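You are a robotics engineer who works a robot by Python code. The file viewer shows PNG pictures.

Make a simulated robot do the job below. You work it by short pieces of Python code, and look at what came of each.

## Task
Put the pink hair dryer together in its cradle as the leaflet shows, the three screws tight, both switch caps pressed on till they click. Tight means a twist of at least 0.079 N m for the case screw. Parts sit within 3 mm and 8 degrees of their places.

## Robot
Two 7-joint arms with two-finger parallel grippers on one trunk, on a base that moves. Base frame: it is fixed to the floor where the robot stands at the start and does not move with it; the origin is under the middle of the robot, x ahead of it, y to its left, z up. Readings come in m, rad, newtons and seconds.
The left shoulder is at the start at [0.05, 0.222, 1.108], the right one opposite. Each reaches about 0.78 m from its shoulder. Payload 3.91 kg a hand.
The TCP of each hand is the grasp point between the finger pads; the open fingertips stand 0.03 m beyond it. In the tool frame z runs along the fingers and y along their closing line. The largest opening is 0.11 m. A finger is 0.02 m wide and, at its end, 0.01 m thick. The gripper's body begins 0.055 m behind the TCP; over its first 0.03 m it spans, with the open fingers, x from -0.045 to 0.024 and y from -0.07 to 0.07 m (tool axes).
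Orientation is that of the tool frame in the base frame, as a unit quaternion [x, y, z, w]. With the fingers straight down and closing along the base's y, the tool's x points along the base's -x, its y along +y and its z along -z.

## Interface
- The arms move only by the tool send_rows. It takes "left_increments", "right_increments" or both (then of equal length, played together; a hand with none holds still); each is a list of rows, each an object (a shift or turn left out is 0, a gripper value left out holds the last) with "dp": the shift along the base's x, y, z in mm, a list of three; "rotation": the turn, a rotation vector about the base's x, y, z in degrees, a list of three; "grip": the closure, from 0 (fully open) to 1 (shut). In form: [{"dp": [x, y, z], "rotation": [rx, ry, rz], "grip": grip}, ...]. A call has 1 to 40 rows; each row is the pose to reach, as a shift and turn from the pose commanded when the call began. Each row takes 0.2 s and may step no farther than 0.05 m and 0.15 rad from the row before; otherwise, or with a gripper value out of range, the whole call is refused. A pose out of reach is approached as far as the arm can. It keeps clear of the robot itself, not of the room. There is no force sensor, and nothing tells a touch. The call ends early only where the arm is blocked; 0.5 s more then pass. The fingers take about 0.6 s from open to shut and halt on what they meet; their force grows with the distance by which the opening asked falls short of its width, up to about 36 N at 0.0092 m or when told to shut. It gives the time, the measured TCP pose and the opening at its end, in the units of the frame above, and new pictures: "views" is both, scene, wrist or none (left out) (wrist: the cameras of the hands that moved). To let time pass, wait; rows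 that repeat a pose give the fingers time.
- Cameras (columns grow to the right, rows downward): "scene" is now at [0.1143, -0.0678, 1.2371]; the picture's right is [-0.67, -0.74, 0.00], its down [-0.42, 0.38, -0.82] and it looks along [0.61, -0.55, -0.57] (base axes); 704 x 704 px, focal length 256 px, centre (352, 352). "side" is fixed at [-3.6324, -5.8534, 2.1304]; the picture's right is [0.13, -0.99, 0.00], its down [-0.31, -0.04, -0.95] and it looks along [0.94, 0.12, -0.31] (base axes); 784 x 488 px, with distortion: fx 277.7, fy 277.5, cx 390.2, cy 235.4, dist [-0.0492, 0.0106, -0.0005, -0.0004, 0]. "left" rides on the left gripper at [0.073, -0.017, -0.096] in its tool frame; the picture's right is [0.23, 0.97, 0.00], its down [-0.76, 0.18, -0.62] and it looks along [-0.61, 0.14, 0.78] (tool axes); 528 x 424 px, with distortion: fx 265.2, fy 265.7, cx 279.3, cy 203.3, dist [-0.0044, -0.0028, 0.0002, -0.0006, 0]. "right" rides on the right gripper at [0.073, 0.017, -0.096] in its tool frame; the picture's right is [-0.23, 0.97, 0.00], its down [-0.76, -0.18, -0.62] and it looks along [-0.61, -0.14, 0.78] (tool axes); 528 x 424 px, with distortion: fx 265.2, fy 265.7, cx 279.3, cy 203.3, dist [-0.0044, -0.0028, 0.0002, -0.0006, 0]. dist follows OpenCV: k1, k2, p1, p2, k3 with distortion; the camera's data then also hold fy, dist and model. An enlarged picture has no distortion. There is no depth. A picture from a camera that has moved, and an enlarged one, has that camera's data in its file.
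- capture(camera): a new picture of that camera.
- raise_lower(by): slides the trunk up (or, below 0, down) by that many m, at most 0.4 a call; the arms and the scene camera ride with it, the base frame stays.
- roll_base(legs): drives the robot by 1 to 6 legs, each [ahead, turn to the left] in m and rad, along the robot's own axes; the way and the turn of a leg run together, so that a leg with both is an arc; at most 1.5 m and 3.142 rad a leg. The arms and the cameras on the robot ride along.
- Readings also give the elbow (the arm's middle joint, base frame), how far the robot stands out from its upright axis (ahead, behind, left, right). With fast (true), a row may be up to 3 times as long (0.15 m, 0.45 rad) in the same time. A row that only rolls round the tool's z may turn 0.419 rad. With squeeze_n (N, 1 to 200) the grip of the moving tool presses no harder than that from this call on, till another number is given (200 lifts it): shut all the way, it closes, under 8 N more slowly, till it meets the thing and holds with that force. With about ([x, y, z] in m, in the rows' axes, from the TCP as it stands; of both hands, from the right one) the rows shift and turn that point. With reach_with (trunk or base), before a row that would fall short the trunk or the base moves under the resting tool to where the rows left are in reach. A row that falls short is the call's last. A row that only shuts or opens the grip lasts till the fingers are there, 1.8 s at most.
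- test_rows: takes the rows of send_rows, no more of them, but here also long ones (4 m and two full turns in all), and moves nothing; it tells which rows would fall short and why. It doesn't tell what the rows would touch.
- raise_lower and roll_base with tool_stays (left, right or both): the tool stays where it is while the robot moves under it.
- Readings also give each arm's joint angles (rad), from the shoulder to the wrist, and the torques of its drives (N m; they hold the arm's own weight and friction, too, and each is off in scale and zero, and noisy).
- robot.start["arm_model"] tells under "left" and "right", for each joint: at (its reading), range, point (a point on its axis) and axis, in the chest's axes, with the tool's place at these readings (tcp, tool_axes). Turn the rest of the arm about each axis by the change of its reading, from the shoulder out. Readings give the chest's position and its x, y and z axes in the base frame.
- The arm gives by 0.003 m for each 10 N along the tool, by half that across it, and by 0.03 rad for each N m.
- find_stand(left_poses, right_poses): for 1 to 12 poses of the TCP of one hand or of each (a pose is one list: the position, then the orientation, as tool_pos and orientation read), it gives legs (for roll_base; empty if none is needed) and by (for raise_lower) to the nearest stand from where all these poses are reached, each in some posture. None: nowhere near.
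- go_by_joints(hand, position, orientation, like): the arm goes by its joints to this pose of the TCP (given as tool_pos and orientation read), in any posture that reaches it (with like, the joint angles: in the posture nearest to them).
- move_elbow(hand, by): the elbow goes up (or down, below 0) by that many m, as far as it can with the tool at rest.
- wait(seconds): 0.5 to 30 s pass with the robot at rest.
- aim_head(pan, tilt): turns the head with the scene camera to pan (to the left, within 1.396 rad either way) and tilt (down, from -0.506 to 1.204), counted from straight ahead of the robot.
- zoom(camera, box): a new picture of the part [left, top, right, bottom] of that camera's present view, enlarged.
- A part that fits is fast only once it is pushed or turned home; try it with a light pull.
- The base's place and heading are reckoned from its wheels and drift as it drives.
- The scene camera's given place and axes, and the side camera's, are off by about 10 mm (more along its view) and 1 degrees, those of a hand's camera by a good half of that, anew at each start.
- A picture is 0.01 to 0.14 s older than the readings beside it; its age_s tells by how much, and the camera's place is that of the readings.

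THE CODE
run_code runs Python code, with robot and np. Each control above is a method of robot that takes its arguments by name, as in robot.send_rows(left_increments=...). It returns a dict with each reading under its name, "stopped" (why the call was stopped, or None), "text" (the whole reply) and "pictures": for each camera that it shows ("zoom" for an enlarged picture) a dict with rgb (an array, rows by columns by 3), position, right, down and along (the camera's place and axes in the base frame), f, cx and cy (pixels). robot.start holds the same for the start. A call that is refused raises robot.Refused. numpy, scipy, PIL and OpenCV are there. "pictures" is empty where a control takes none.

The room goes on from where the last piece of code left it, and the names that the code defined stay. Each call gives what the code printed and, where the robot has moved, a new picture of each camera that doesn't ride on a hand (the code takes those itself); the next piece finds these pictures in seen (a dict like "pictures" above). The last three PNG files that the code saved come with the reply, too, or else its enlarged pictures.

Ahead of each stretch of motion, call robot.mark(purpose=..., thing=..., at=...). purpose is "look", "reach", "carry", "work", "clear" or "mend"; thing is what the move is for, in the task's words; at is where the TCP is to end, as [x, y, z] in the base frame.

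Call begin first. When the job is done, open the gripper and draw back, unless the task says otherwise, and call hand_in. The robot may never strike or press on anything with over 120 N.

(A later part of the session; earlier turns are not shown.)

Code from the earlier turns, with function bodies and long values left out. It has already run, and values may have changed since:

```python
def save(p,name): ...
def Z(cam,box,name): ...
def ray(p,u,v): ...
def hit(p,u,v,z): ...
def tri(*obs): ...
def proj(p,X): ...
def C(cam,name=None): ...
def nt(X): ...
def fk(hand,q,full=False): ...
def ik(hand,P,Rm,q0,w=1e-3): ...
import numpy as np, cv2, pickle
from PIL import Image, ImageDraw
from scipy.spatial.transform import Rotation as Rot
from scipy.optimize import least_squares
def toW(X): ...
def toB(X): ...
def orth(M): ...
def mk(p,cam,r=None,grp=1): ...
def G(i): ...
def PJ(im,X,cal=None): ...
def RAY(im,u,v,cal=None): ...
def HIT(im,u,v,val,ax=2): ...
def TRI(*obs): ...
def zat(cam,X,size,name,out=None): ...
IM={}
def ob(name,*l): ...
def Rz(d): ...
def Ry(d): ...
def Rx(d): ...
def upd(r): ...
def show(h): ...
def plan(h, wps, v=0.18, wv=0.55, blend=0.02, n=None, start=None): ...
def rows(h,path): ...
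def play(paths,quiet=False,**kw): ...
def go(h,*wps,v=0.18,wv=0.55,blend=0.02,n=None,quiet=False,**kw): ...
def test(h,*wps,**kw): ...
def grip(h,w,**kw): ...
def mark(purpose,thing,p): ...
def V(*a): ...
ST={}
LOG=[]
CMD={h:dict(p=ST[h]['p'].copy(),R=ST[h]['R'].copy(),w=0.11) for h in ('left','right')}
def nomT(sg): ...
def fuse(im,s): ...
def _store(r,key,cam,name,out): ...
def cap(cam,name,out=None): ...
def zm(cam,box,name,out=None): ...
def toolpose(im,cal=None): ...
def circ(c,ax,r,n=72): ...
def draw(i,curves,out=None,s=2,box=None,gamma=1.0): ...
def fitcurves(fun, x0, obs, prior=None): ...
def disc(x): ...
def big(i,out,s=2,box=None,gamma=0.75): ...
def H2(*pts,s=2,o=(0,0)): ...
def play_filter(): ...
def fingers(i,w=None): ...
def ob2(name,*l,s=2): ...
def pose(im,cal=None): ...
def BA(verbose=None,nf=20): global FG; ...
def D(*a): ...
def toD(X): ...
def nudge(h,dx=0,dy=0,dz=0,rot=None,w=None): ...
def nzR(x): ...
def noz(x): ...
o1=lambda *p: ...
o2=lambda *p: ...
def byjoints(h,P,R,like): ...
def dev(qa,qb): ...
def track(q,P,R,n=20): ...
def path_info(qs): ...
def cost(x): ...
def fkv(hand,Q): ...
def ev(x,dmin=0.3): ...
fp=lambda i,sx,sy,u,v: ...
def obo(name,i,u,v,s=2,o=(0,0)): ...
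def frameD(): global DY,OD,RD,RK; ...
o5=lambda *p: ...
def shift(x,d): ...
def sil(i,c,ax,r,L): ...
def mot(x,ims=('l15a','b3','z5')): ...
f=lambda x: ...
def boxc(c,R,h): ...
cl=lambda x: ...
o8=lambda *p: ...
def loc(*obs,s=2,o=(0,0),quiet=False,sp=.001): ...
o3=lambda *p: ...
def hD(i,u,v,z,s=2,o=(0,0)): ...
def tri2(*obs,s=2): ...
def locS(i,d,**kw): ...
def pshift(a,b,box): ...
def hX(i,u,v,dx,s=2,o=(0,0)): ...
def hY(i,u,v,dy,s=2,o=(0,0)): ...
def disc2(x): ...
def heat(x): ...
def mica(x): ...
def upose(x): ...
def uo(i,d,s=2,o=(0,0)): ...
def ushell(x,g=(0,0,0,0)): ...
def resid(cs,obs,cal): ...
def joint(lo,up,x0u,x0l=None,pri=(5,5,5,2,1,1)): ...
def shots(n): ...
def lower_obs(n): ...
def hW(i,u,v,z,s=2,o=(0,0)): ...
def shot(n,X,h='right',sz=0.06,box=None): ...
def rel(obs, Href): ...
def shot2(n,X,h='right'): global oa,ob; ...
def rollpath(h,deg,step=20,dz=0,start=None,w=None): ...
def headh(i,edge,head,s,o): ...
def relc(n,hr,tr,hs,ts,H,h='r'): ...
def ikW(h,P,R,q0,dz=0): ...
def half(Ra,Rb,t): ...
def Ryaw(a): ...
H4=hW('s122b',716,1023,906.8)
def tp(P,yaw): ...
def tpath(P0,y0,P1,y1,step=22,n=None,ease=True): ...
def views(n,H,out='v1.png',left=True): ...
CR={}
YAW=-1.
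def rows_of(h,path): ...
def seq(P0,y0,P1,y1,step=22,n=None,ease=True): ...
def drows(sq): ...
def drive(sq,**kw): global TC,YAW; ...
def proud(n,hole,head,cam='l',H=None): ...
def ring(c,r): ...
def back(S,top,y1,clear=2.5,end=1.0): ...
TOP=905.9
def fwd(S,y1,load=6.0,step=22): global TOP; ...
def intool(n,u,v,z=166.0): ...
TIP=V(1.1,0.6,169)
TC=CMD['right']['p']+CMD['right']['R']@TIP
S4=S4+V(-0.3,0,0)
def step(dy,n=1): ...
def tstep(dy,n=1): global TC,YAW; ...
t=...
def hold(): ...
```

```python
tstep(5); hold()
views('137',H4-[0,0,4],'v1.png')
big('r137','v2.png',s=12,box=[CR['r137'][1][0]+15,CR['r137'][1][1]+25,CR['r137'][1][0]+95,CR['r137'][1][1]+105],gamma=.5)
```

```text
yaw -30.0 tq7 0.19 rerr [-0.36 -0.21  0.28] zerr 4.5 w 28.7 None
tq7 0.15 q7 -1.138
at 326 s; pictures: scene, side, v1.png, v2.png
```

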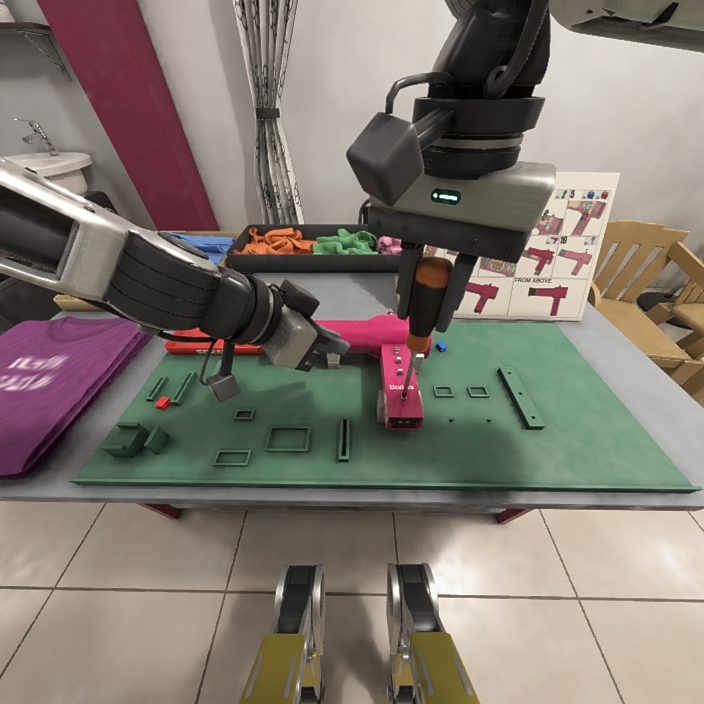

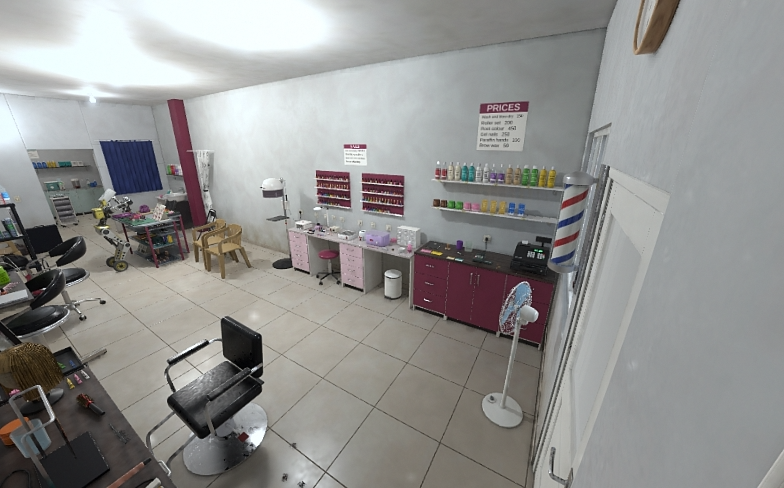

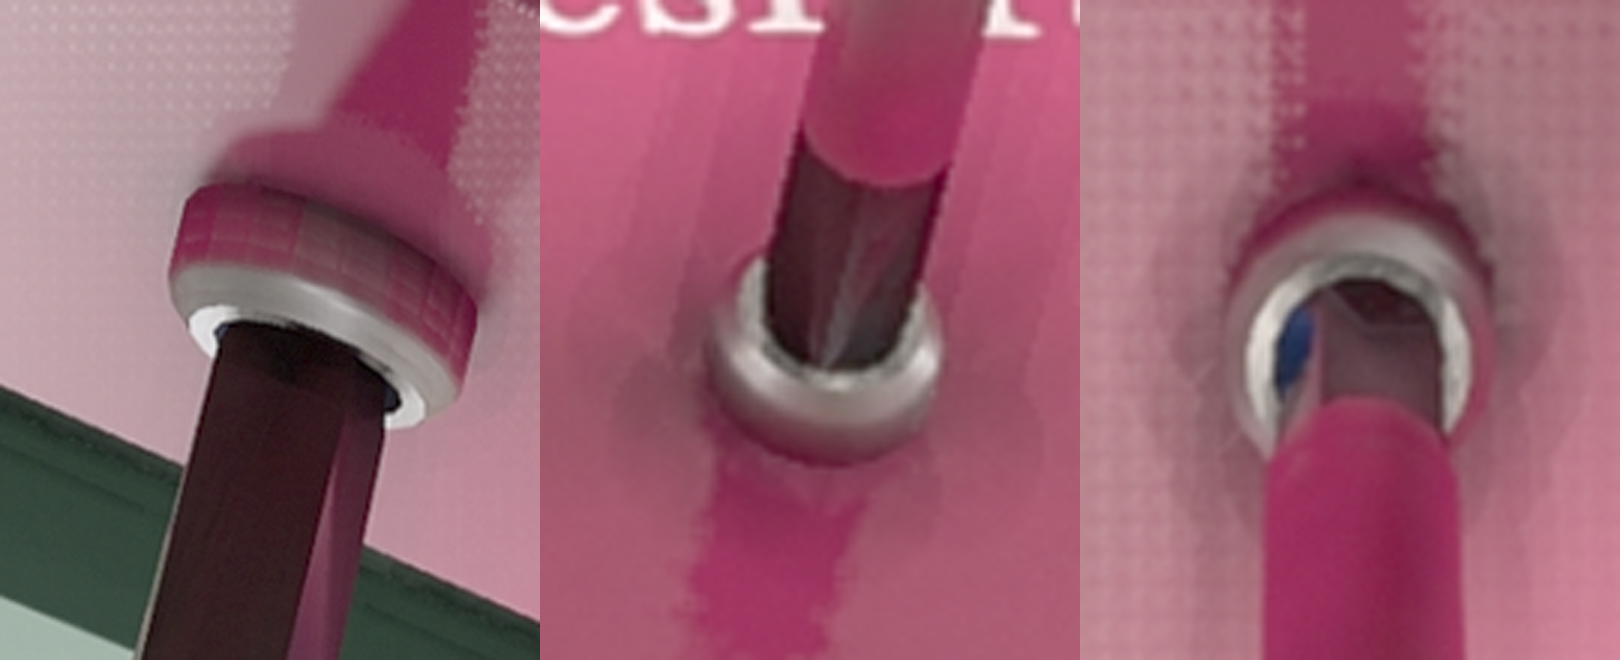

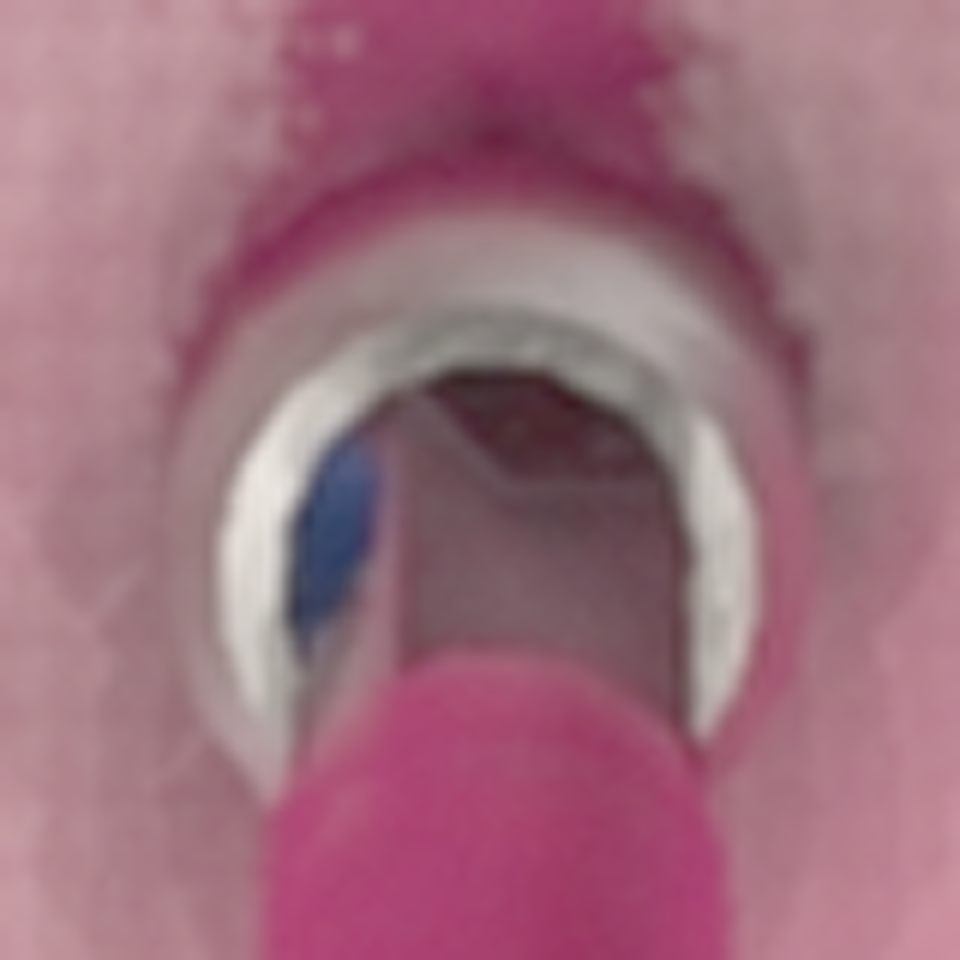

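```python
H1=hW('s136b',640,484,906.6); print(H1, hW('s136b',719,1041,901.5))
S1=H1/1e3+V(0.7,-0.2,0); TOP=906.4
mark('reach','upper handle screw',tp(S1+V(0,0,-6),-13)['p'])
Pa=np.r_[S4[:2],0.906]; Pb=np.r_[S4[0]+0.012,S4[1],0.917]; Pc=np.r_[S1[0]-0.006,S1[1],0.917]; Pd=np.r_[S1[:2],TOP/1e3+0.0035]
sq=seq(TC,YAW,Pa,YAW,n=2,ease=False)+[(Pb,YAW)]+seq(Pb,YAW,Pc,-13,n=4,ease=False)+[(np.r_[S1[:2],0.9135],-13),(Pd,-13)]
r=drive(sq); print([l for l in r['text'].split('\n') if 'allow' in l])
views('138',H1,'v1.png')
zat('scene',H4/1e3-V(0,0,5),0.1,'s138h'); big('s138h','v2.png',s=6,box=[290,290,420,420])
```

```text
[433.127  -68.8236 906.6   ] [339.3794 -67.1282 901.5   ]
right t 328.4 p [ 433.1  -70.8 1081.3] err [-1.6 -1.   2.4] rerr [-0.91  1.3   0.47] w 28.7 q [ 1.92  0.4  -1.51  1.54 -1.23  1.8  -1.74] chest [  -0.5    0.4 1108.1]
tq [13.05  0.59  5.62 -2.47 -0.9  -1.66  0.22]
["right joints allow a turn about the tool's z of: [5.236, -1.222]"]
at 328 s; pictures: scene, side, v1.png, v2.png
```

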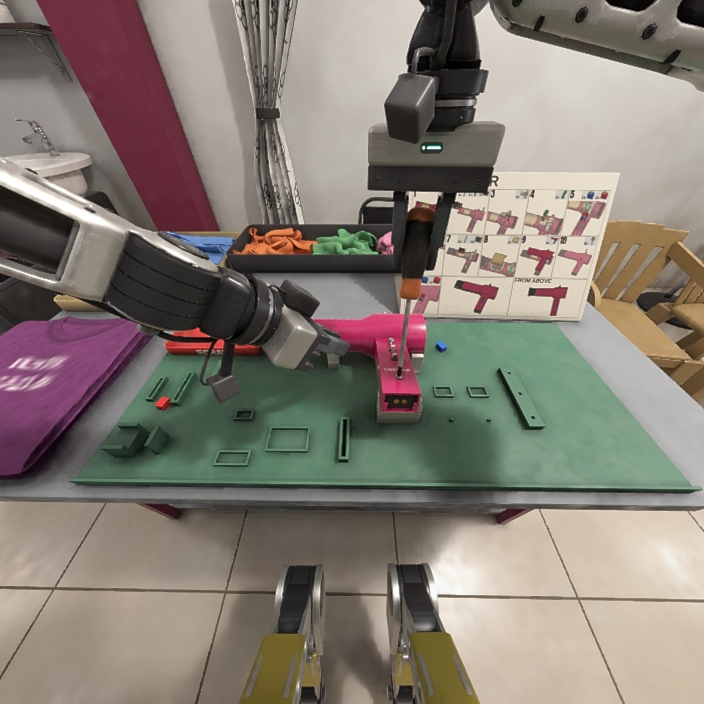

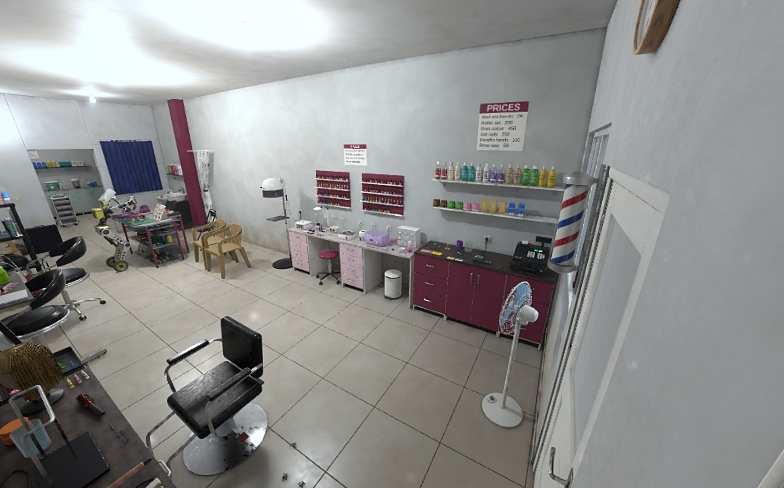

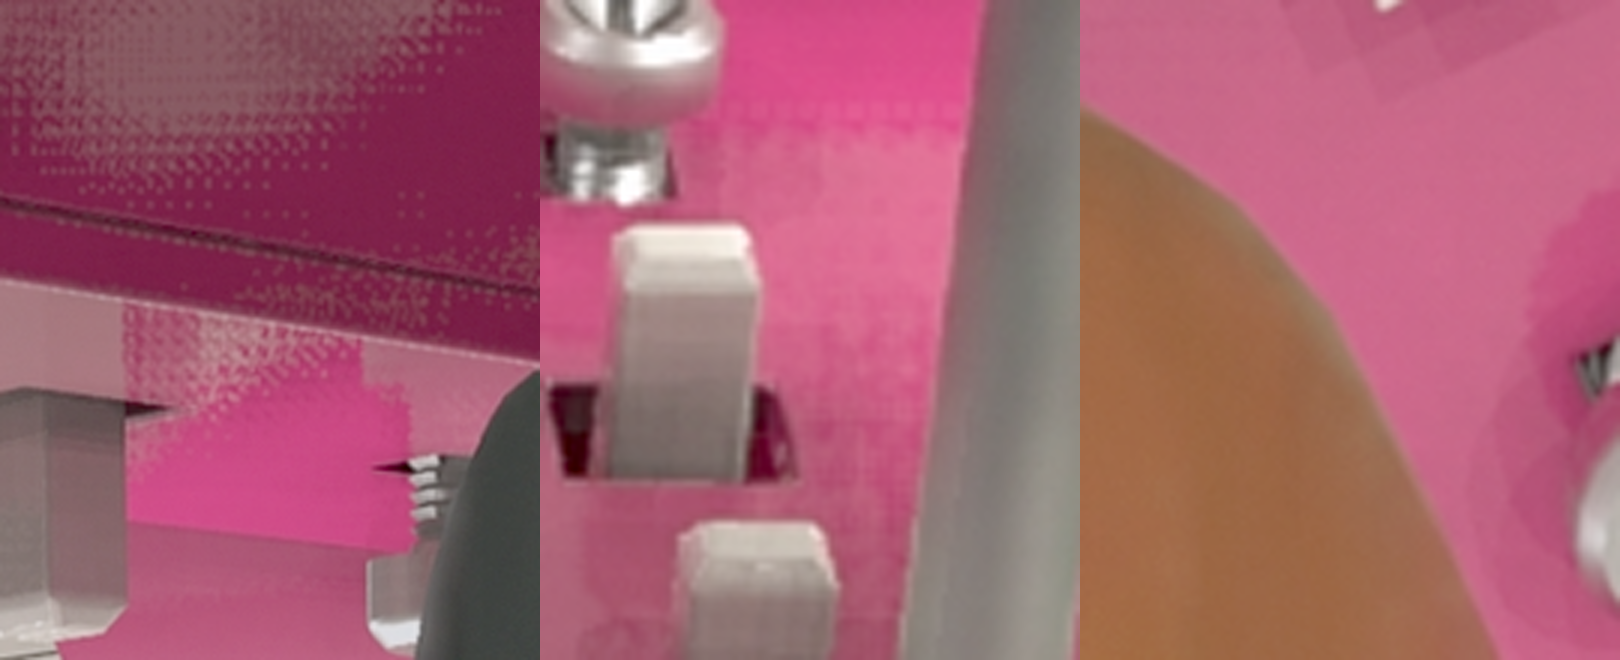

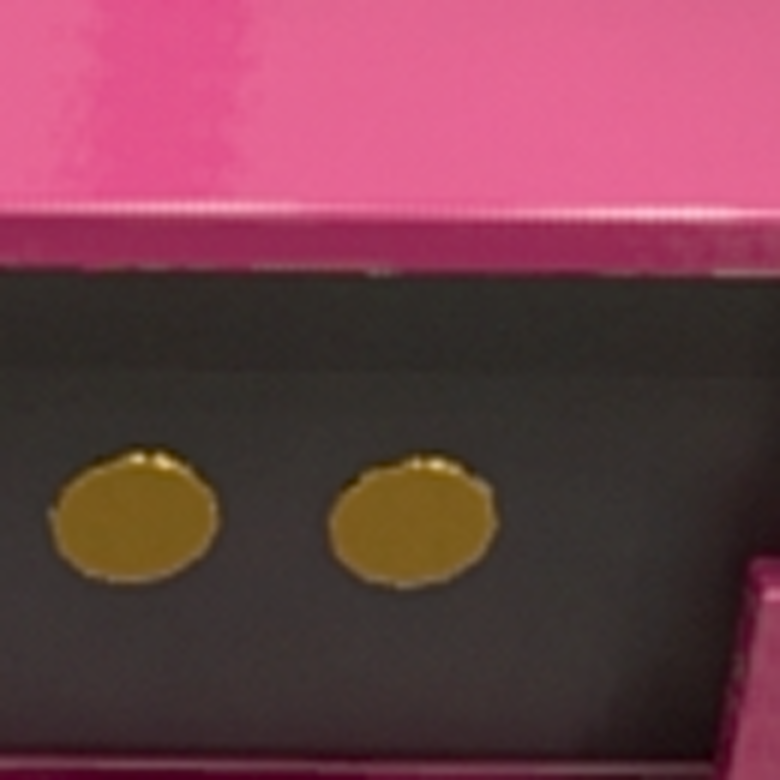

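```python
zm('scene',[320,270,490,440],'s139b'); big('s139b','v1.png',s=2)
cap('left','L139'); Image.fromarray(draw('L139',[],None,s=2,gamma=.7)[::-1,::-1]).save('v2.png')
cap('right','R139'); big('R139','v3.png',s=2)
```

```text
at 328 s; pictures: v1.png, v2.png, v3.png
```

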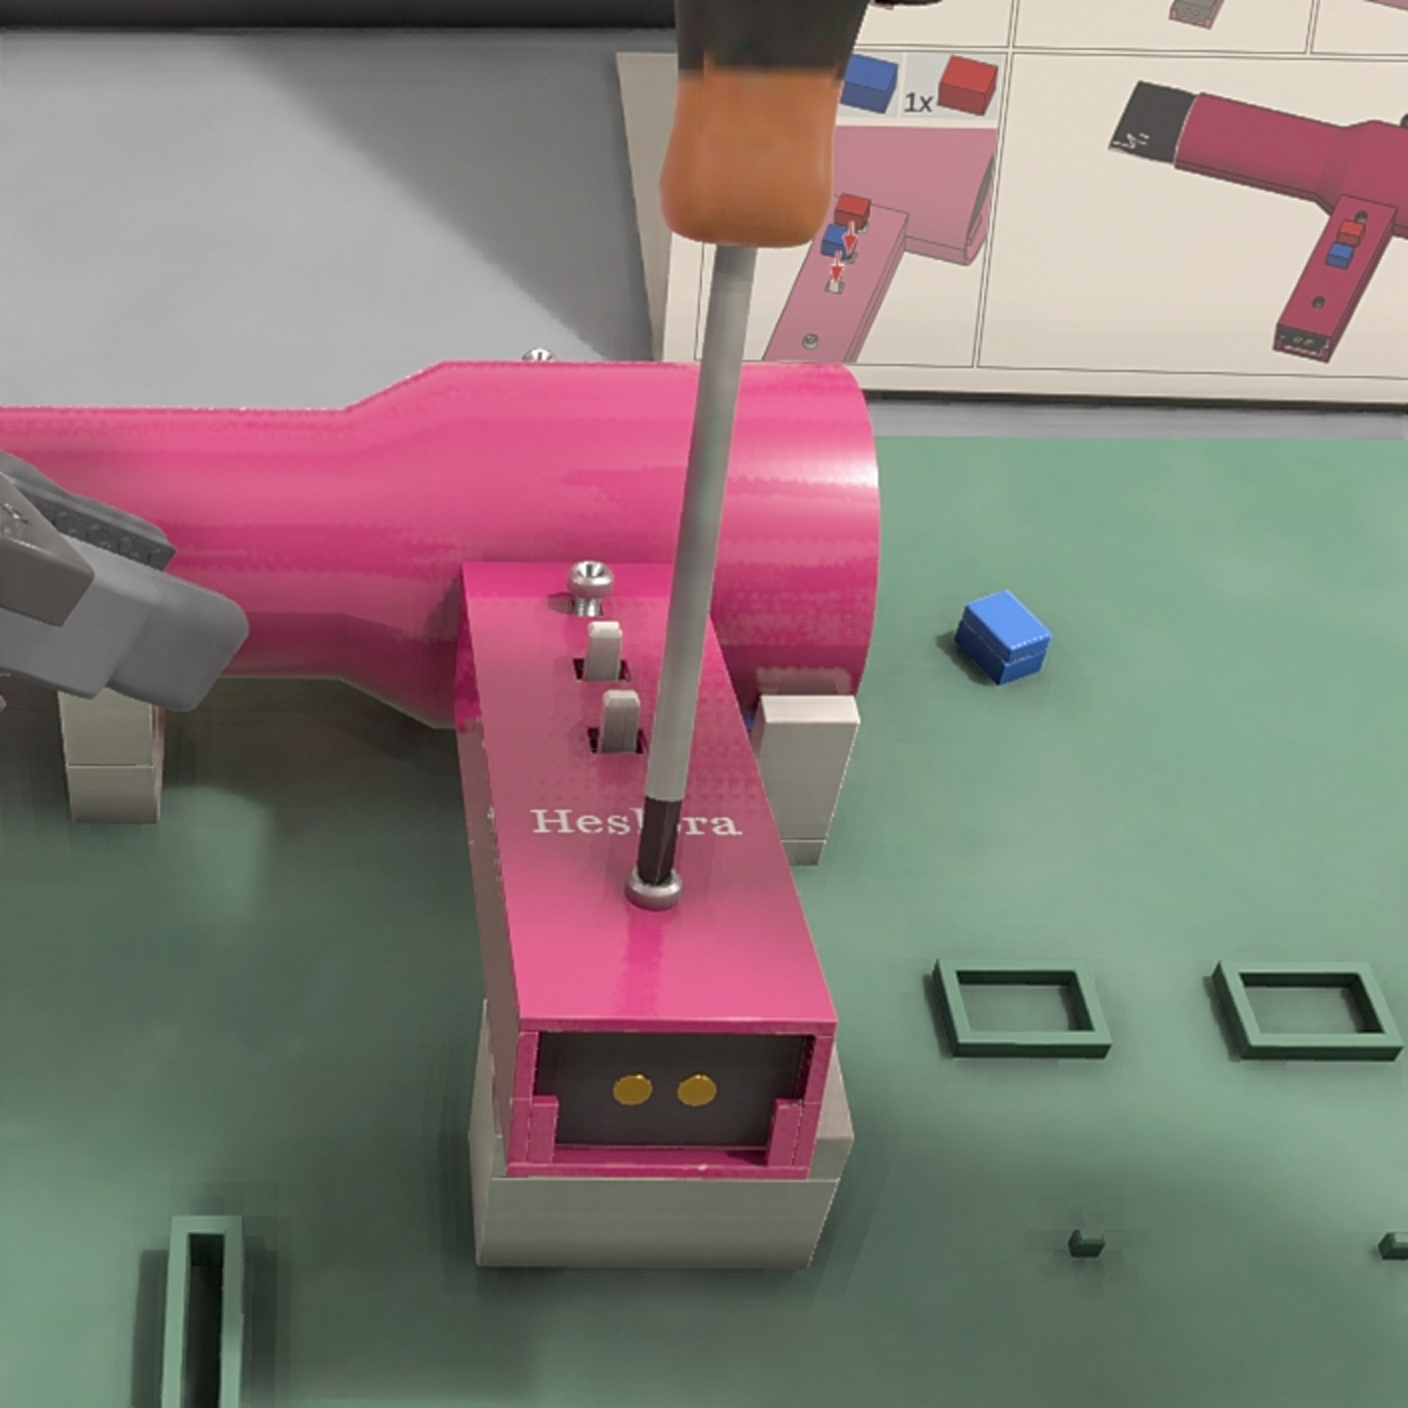

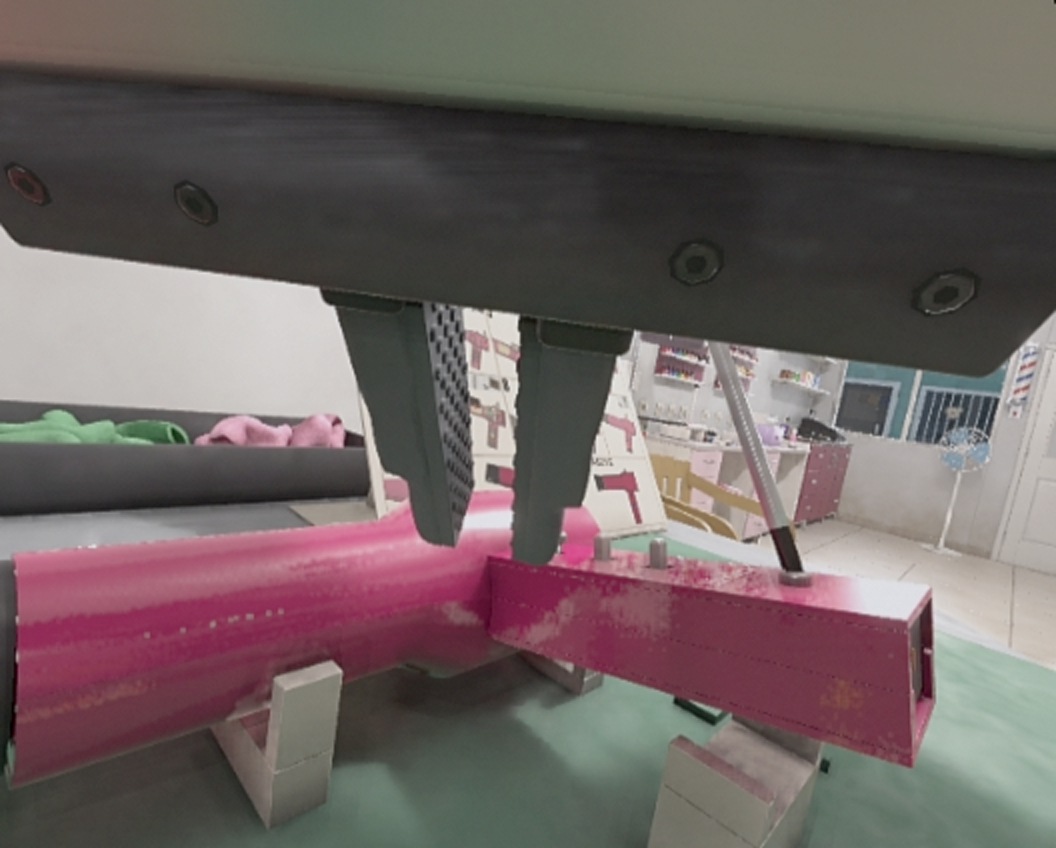

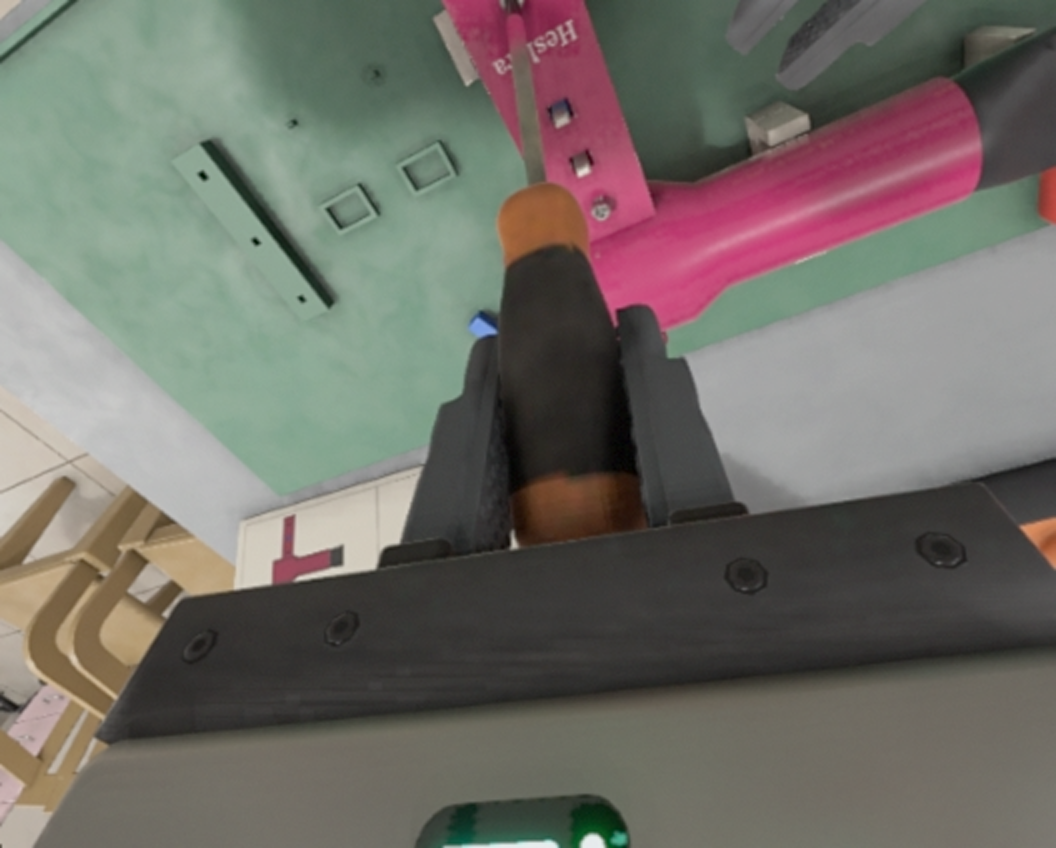

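```python
zat('left',V(352,-62,925),0.11,'l139a'); big('l139a','v1.png',s=2,gamma=.6)
zat('right',V(352,-62,935),0.11,'r139a'); big('r139a','v2.png',s=2,gamma=.6)
zm('scene',[160,280,340,400],'s139a'); big('s139a','v3.png',s=2,gamma=.6)
print(IM['s139a']['rgb'].shape)
```

```text
(704, 704, 3)
at 328 s; pictures: v1.png, v2.png, v3.png
```

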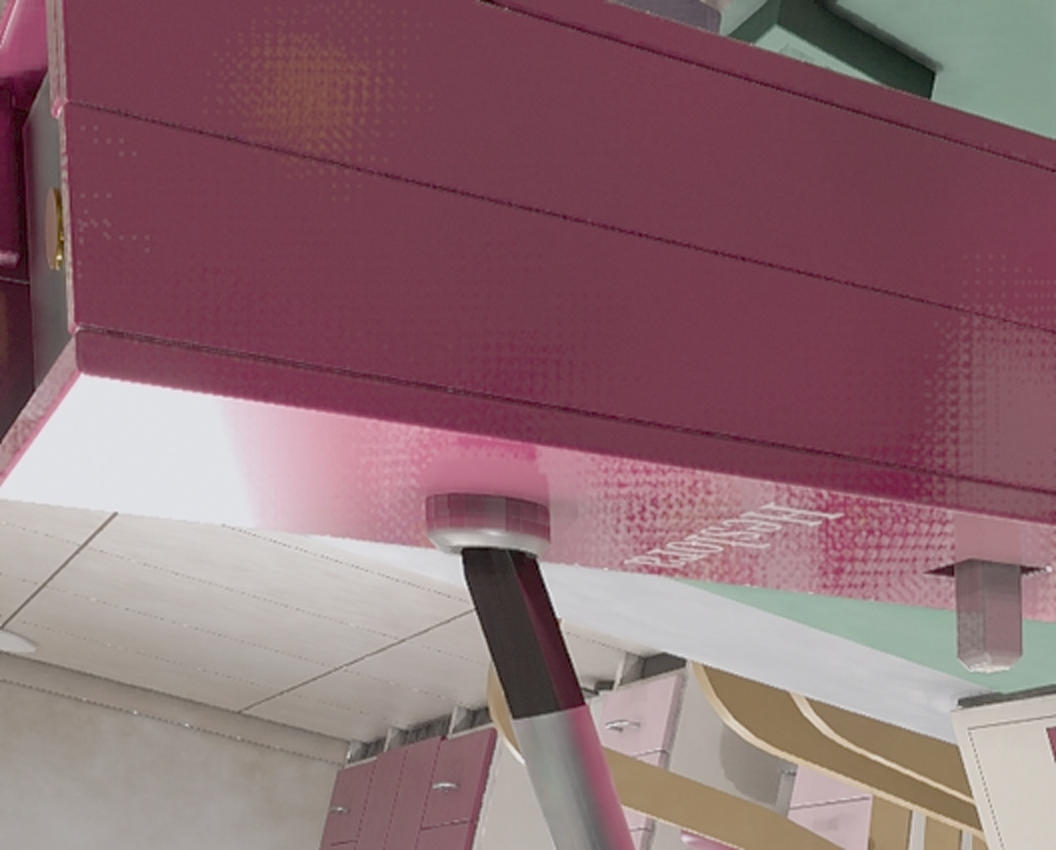

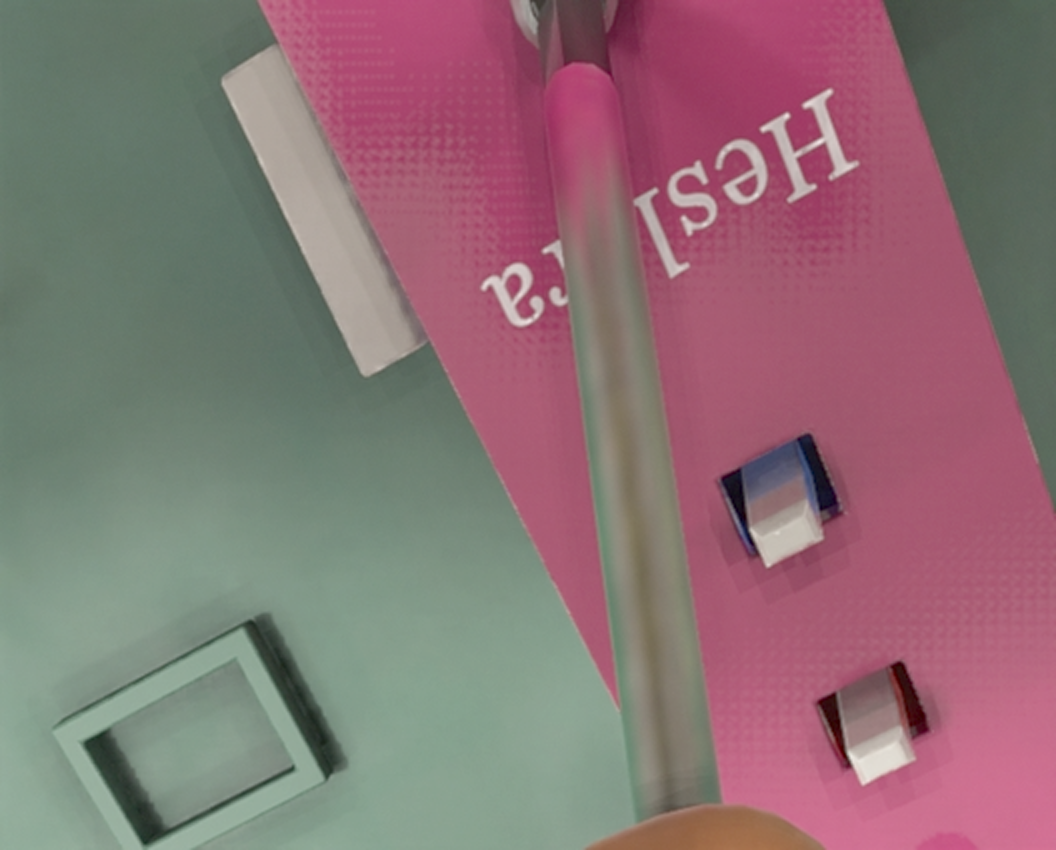

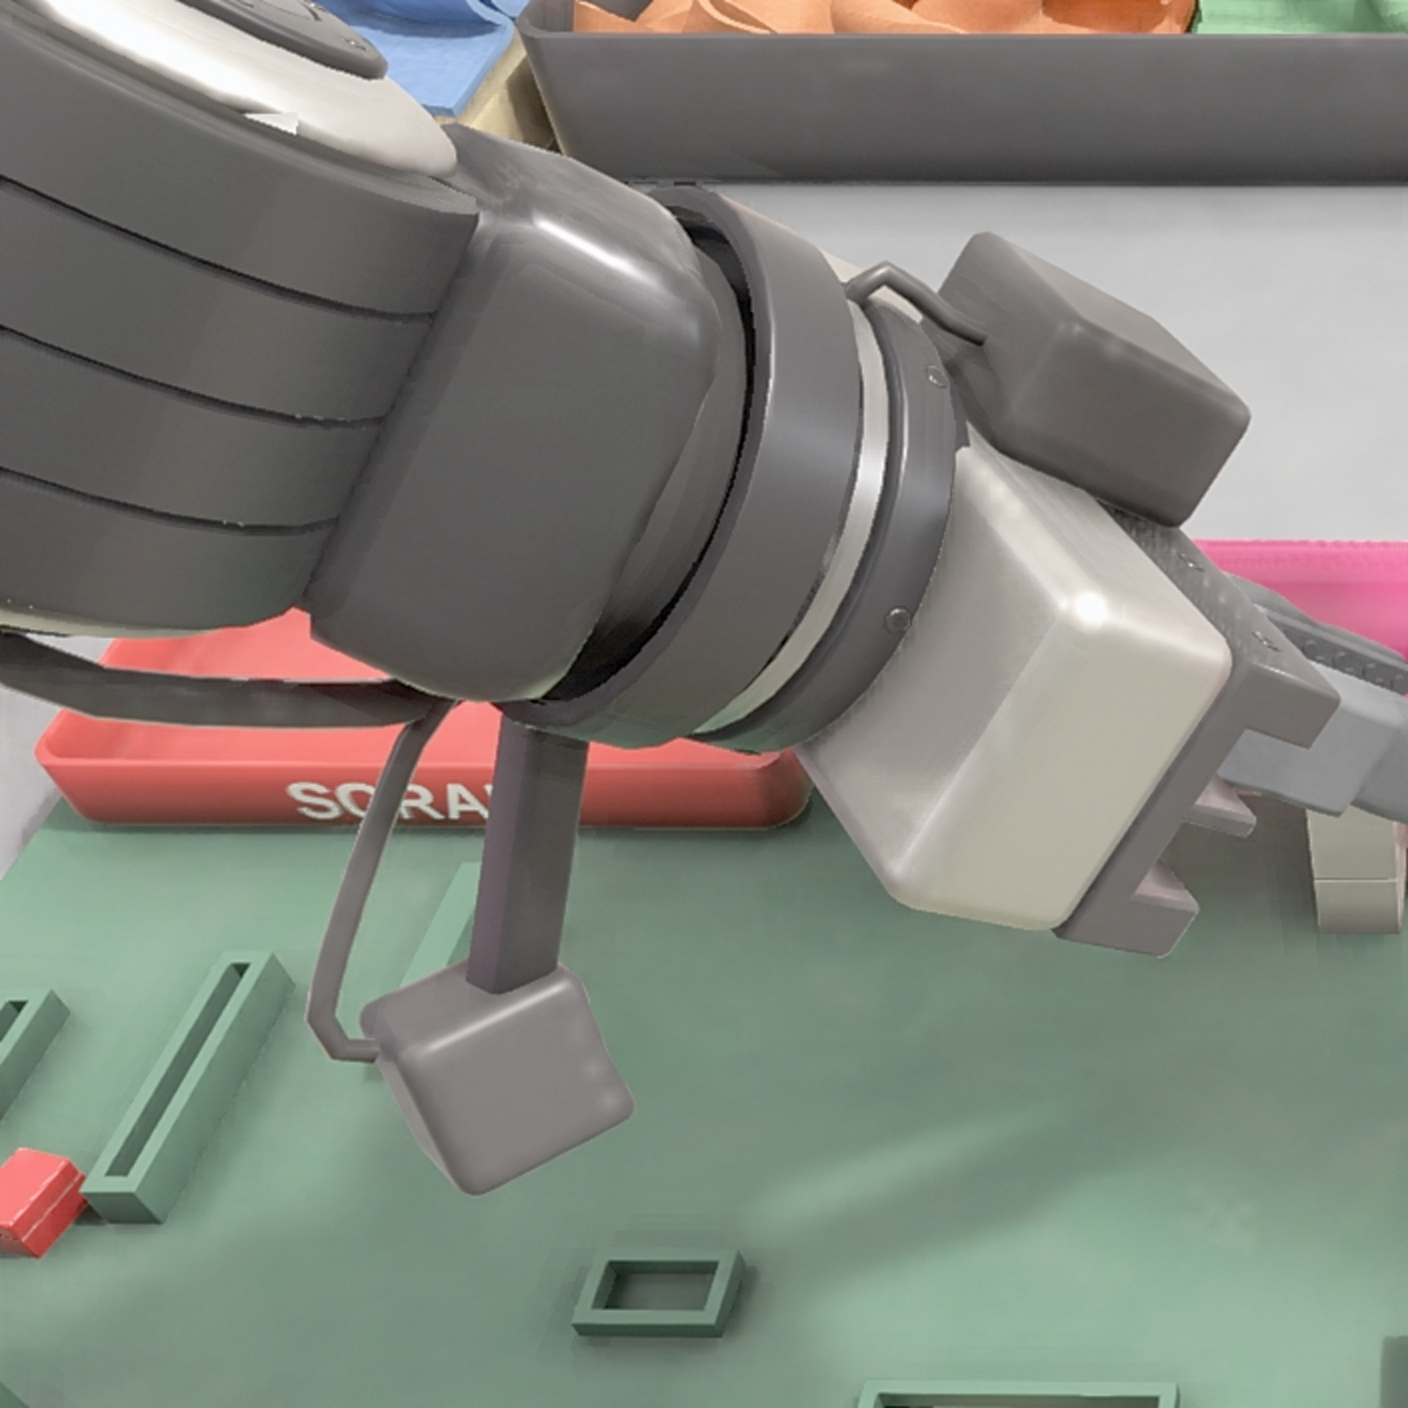

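```python
ref=dict(h4=((719,1041),901.5),h1=((640,484),906.6),el=((544,1260),897.4),er=((946,1265),897.4),rl=((467,442),897.4),elb=((521,1393),865.4),erb=((897,1398),865.4),ear=((574,57),906.8),sr=((660,597),907.4),sb=((680,727),907.4))
M0={k:hW('s136b',*uv,z)/1e3 for k,(uv,z) in ref.items()}
for k in M0: print(k,(M0[k]*1e3).round(1))
C0=V(488.5,-70.2,881.4)
def dpose(x,P): return C0+Rot.from_rotvec(np.radians(x[3:])).apply(P-C0)+x[:3]/1e3
def dfit(obs):
    def f(x): return np.concatenate([PJ(i,np.atleast_2d(dpose(x,M0[k])))[0]-H2(uv,s=s,o=o)[0] for i,k,uv,s,o in obs])
    q=least_squares(f,np.zeros(6)); print('res',q.fun.round(1)); print('shift',q.x[:3].round(1),'rot',q.x[3:].round(2)); return q.x
obs=[('s139b',k,uv,2,(0,0)) for k,uv in dict(h4=(654,882),h1=(590,572),el=(520,1018),er=(835,1021),rl=(464,563),elb=(508,1172),erb=(808,1176),ear=(539,356),sr=(605,628),sb=(621,697)).items()]
xd=dfit(obs); T1=dpose(xd,M0['h4']); print('head now',T1*1e3, 'left cam sees', PJ('l139a',np.atleast_2d(T1))*2)
print(tri2(('s139b',654,882),('l139a',488,545)))
pR,RR=toolpose('R139')
print('TCP',pR*1e3); print('head in tool',RR.T@(T1-pR)*1e3)
J=tri2(('s139b',737,236),('r139a',680,850)); print(J)
Cc=tri2(('s139b',664,795),('l139a',550,716),('r139a',581,97)); print(Cc)
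a=Cc[0]-T1; print('axis',a/np.linalg.norm(a))
print('junction in tool',RR.T@(J[0]-pR)*1e3)
```

```text
h4 [339.4 -67.1 901.5]
h1 [433.1 -68.8 906.6]
el [311.3 -42.6 897.4]
er [310.1 -90.4 897.4]
rl [451.8 -45.8 897.4]
elb [310.8 -42.7 865.4]
erb [309.6 -90.4 865.4]
ear [536.8 -71.  906.8]
sr [409.8 -68.5 907.4]
sb [385.8 -68.  907.4]
res [ 0.1  0.1 -0.3 -0.8  0.1  0.   0.3  0.5 -0.4  1.   0.2 -0.2 -0.3 -0.2  0.6  0.1 -0.1 -0.2 -0.2 -0.3]
shift [1.9 9.5 0.3] rot [ 0.37 13.33 -0.1 ]
head now [349.9521 -57.6285 935.6663] left cam sees [[493.2243 526.7705]]
(array([ 0.3494, -0.0573,  0.9371]), [0.43, 0.43])
TCP [ 433.0478  -71.0383 1081.1361]
head in tool [ 81.302   -1.9553 147.0794]
(array([ 0.3948, -0.0637,  1.0293]), [0.21, 0.21])
(array([ 0.3569, -0.0582,  0.9496]), [0.25, 0.48, 0.28])
axis [ 0.4433 -0.0389  0.8955]
junction in tool [37.9581 -0.1156 52.5594]
at 328 s; pictures: none, as the robot has not moved
```

```python
Ht=V(81.3,-2,147.0); c=CMD['right']; Hc=c['p']+c['R']@Ht; print('commanded head',Hc*1e3,'actual',T1*1e3)
R0=c['R'].copy(); yt=R0[:,1]
def Rt(a): return Rot.from_rotvec(np.radians(a)*yt).as_matrix()@R0
at=np.array([0.416,-0.018,0.909]); print((Rt(-24.6)@at).round(3),(Rt(24.6)@at).round(3))
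sg=-1 if abs((Rt(-24.6)@at)[2])>0.99 else 1
def arc(phi,dy): return dpose(np.array([1.9*phi/13.3,dy,0,0,phi,0]),M0['h4'])
def hp(P,a): R=Rt(sg*a); return dict(p=P-R@Ht,R=R,w=0.0)
path=[]
for t in np.linspace(0,1,13)[1:]:
    off=(Hc-T1)*max(0,1-t*3)+V(0,-2.5,0)*min(1,t*3)
    path.append(hp(arc(13.3-5.0*t,9.5*(1-t))+off,12.5*t))
print([(w_['p']*1e3).round().tolist() for w_ in path[::3]])
t=robot.test_rows(right_increments=rows_of('right',path))['text']; print(t)
if 'every row' in t:
    mark('mend','hair dryer',path[-1]['p'])
    r=play({'right':path}); print(ST['right']['tq'])
    zm('scene',[320,270,490,440],'s140b'); big('s140b','v1.png',s=2)
    cap('left','L140'); Image.fromarray(draw('L140',[],None,s=4,box=[0,0,280,220],gamma=.7)[::-1,::-1]).save('v2.png')
```

```text
commanded head [355.1125 -53.4407 931.9   ] actual [349.9521 -57.6285 935.6663]
[-0.004 -0.018 -1.   ] [-0.741  0.153 -0.653]
[[430.0, -72.0, 1080.0], [417.0, -77.0, 1084.0], [408.0, -78.0, 1084.0], [398.0, -78.0, 1084.0]]
every row is in reach
right t 331.3 p [ 392.2  -78.8 1082.5] err [ 0.3 -0.4 -1.4] rerr [ 0.28  0.21 -0.19] w 28.9 q [ 2.    0.51 -1.5   1.89 -1.34  1.72 -1.51] chest [  -0.5    0.4 1108.1]
[11.64  0.49  5.5  -2.18 -0.06  0.    0.  ]
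at 331 s; pictures: scene, side, v1.png, v2.png
```

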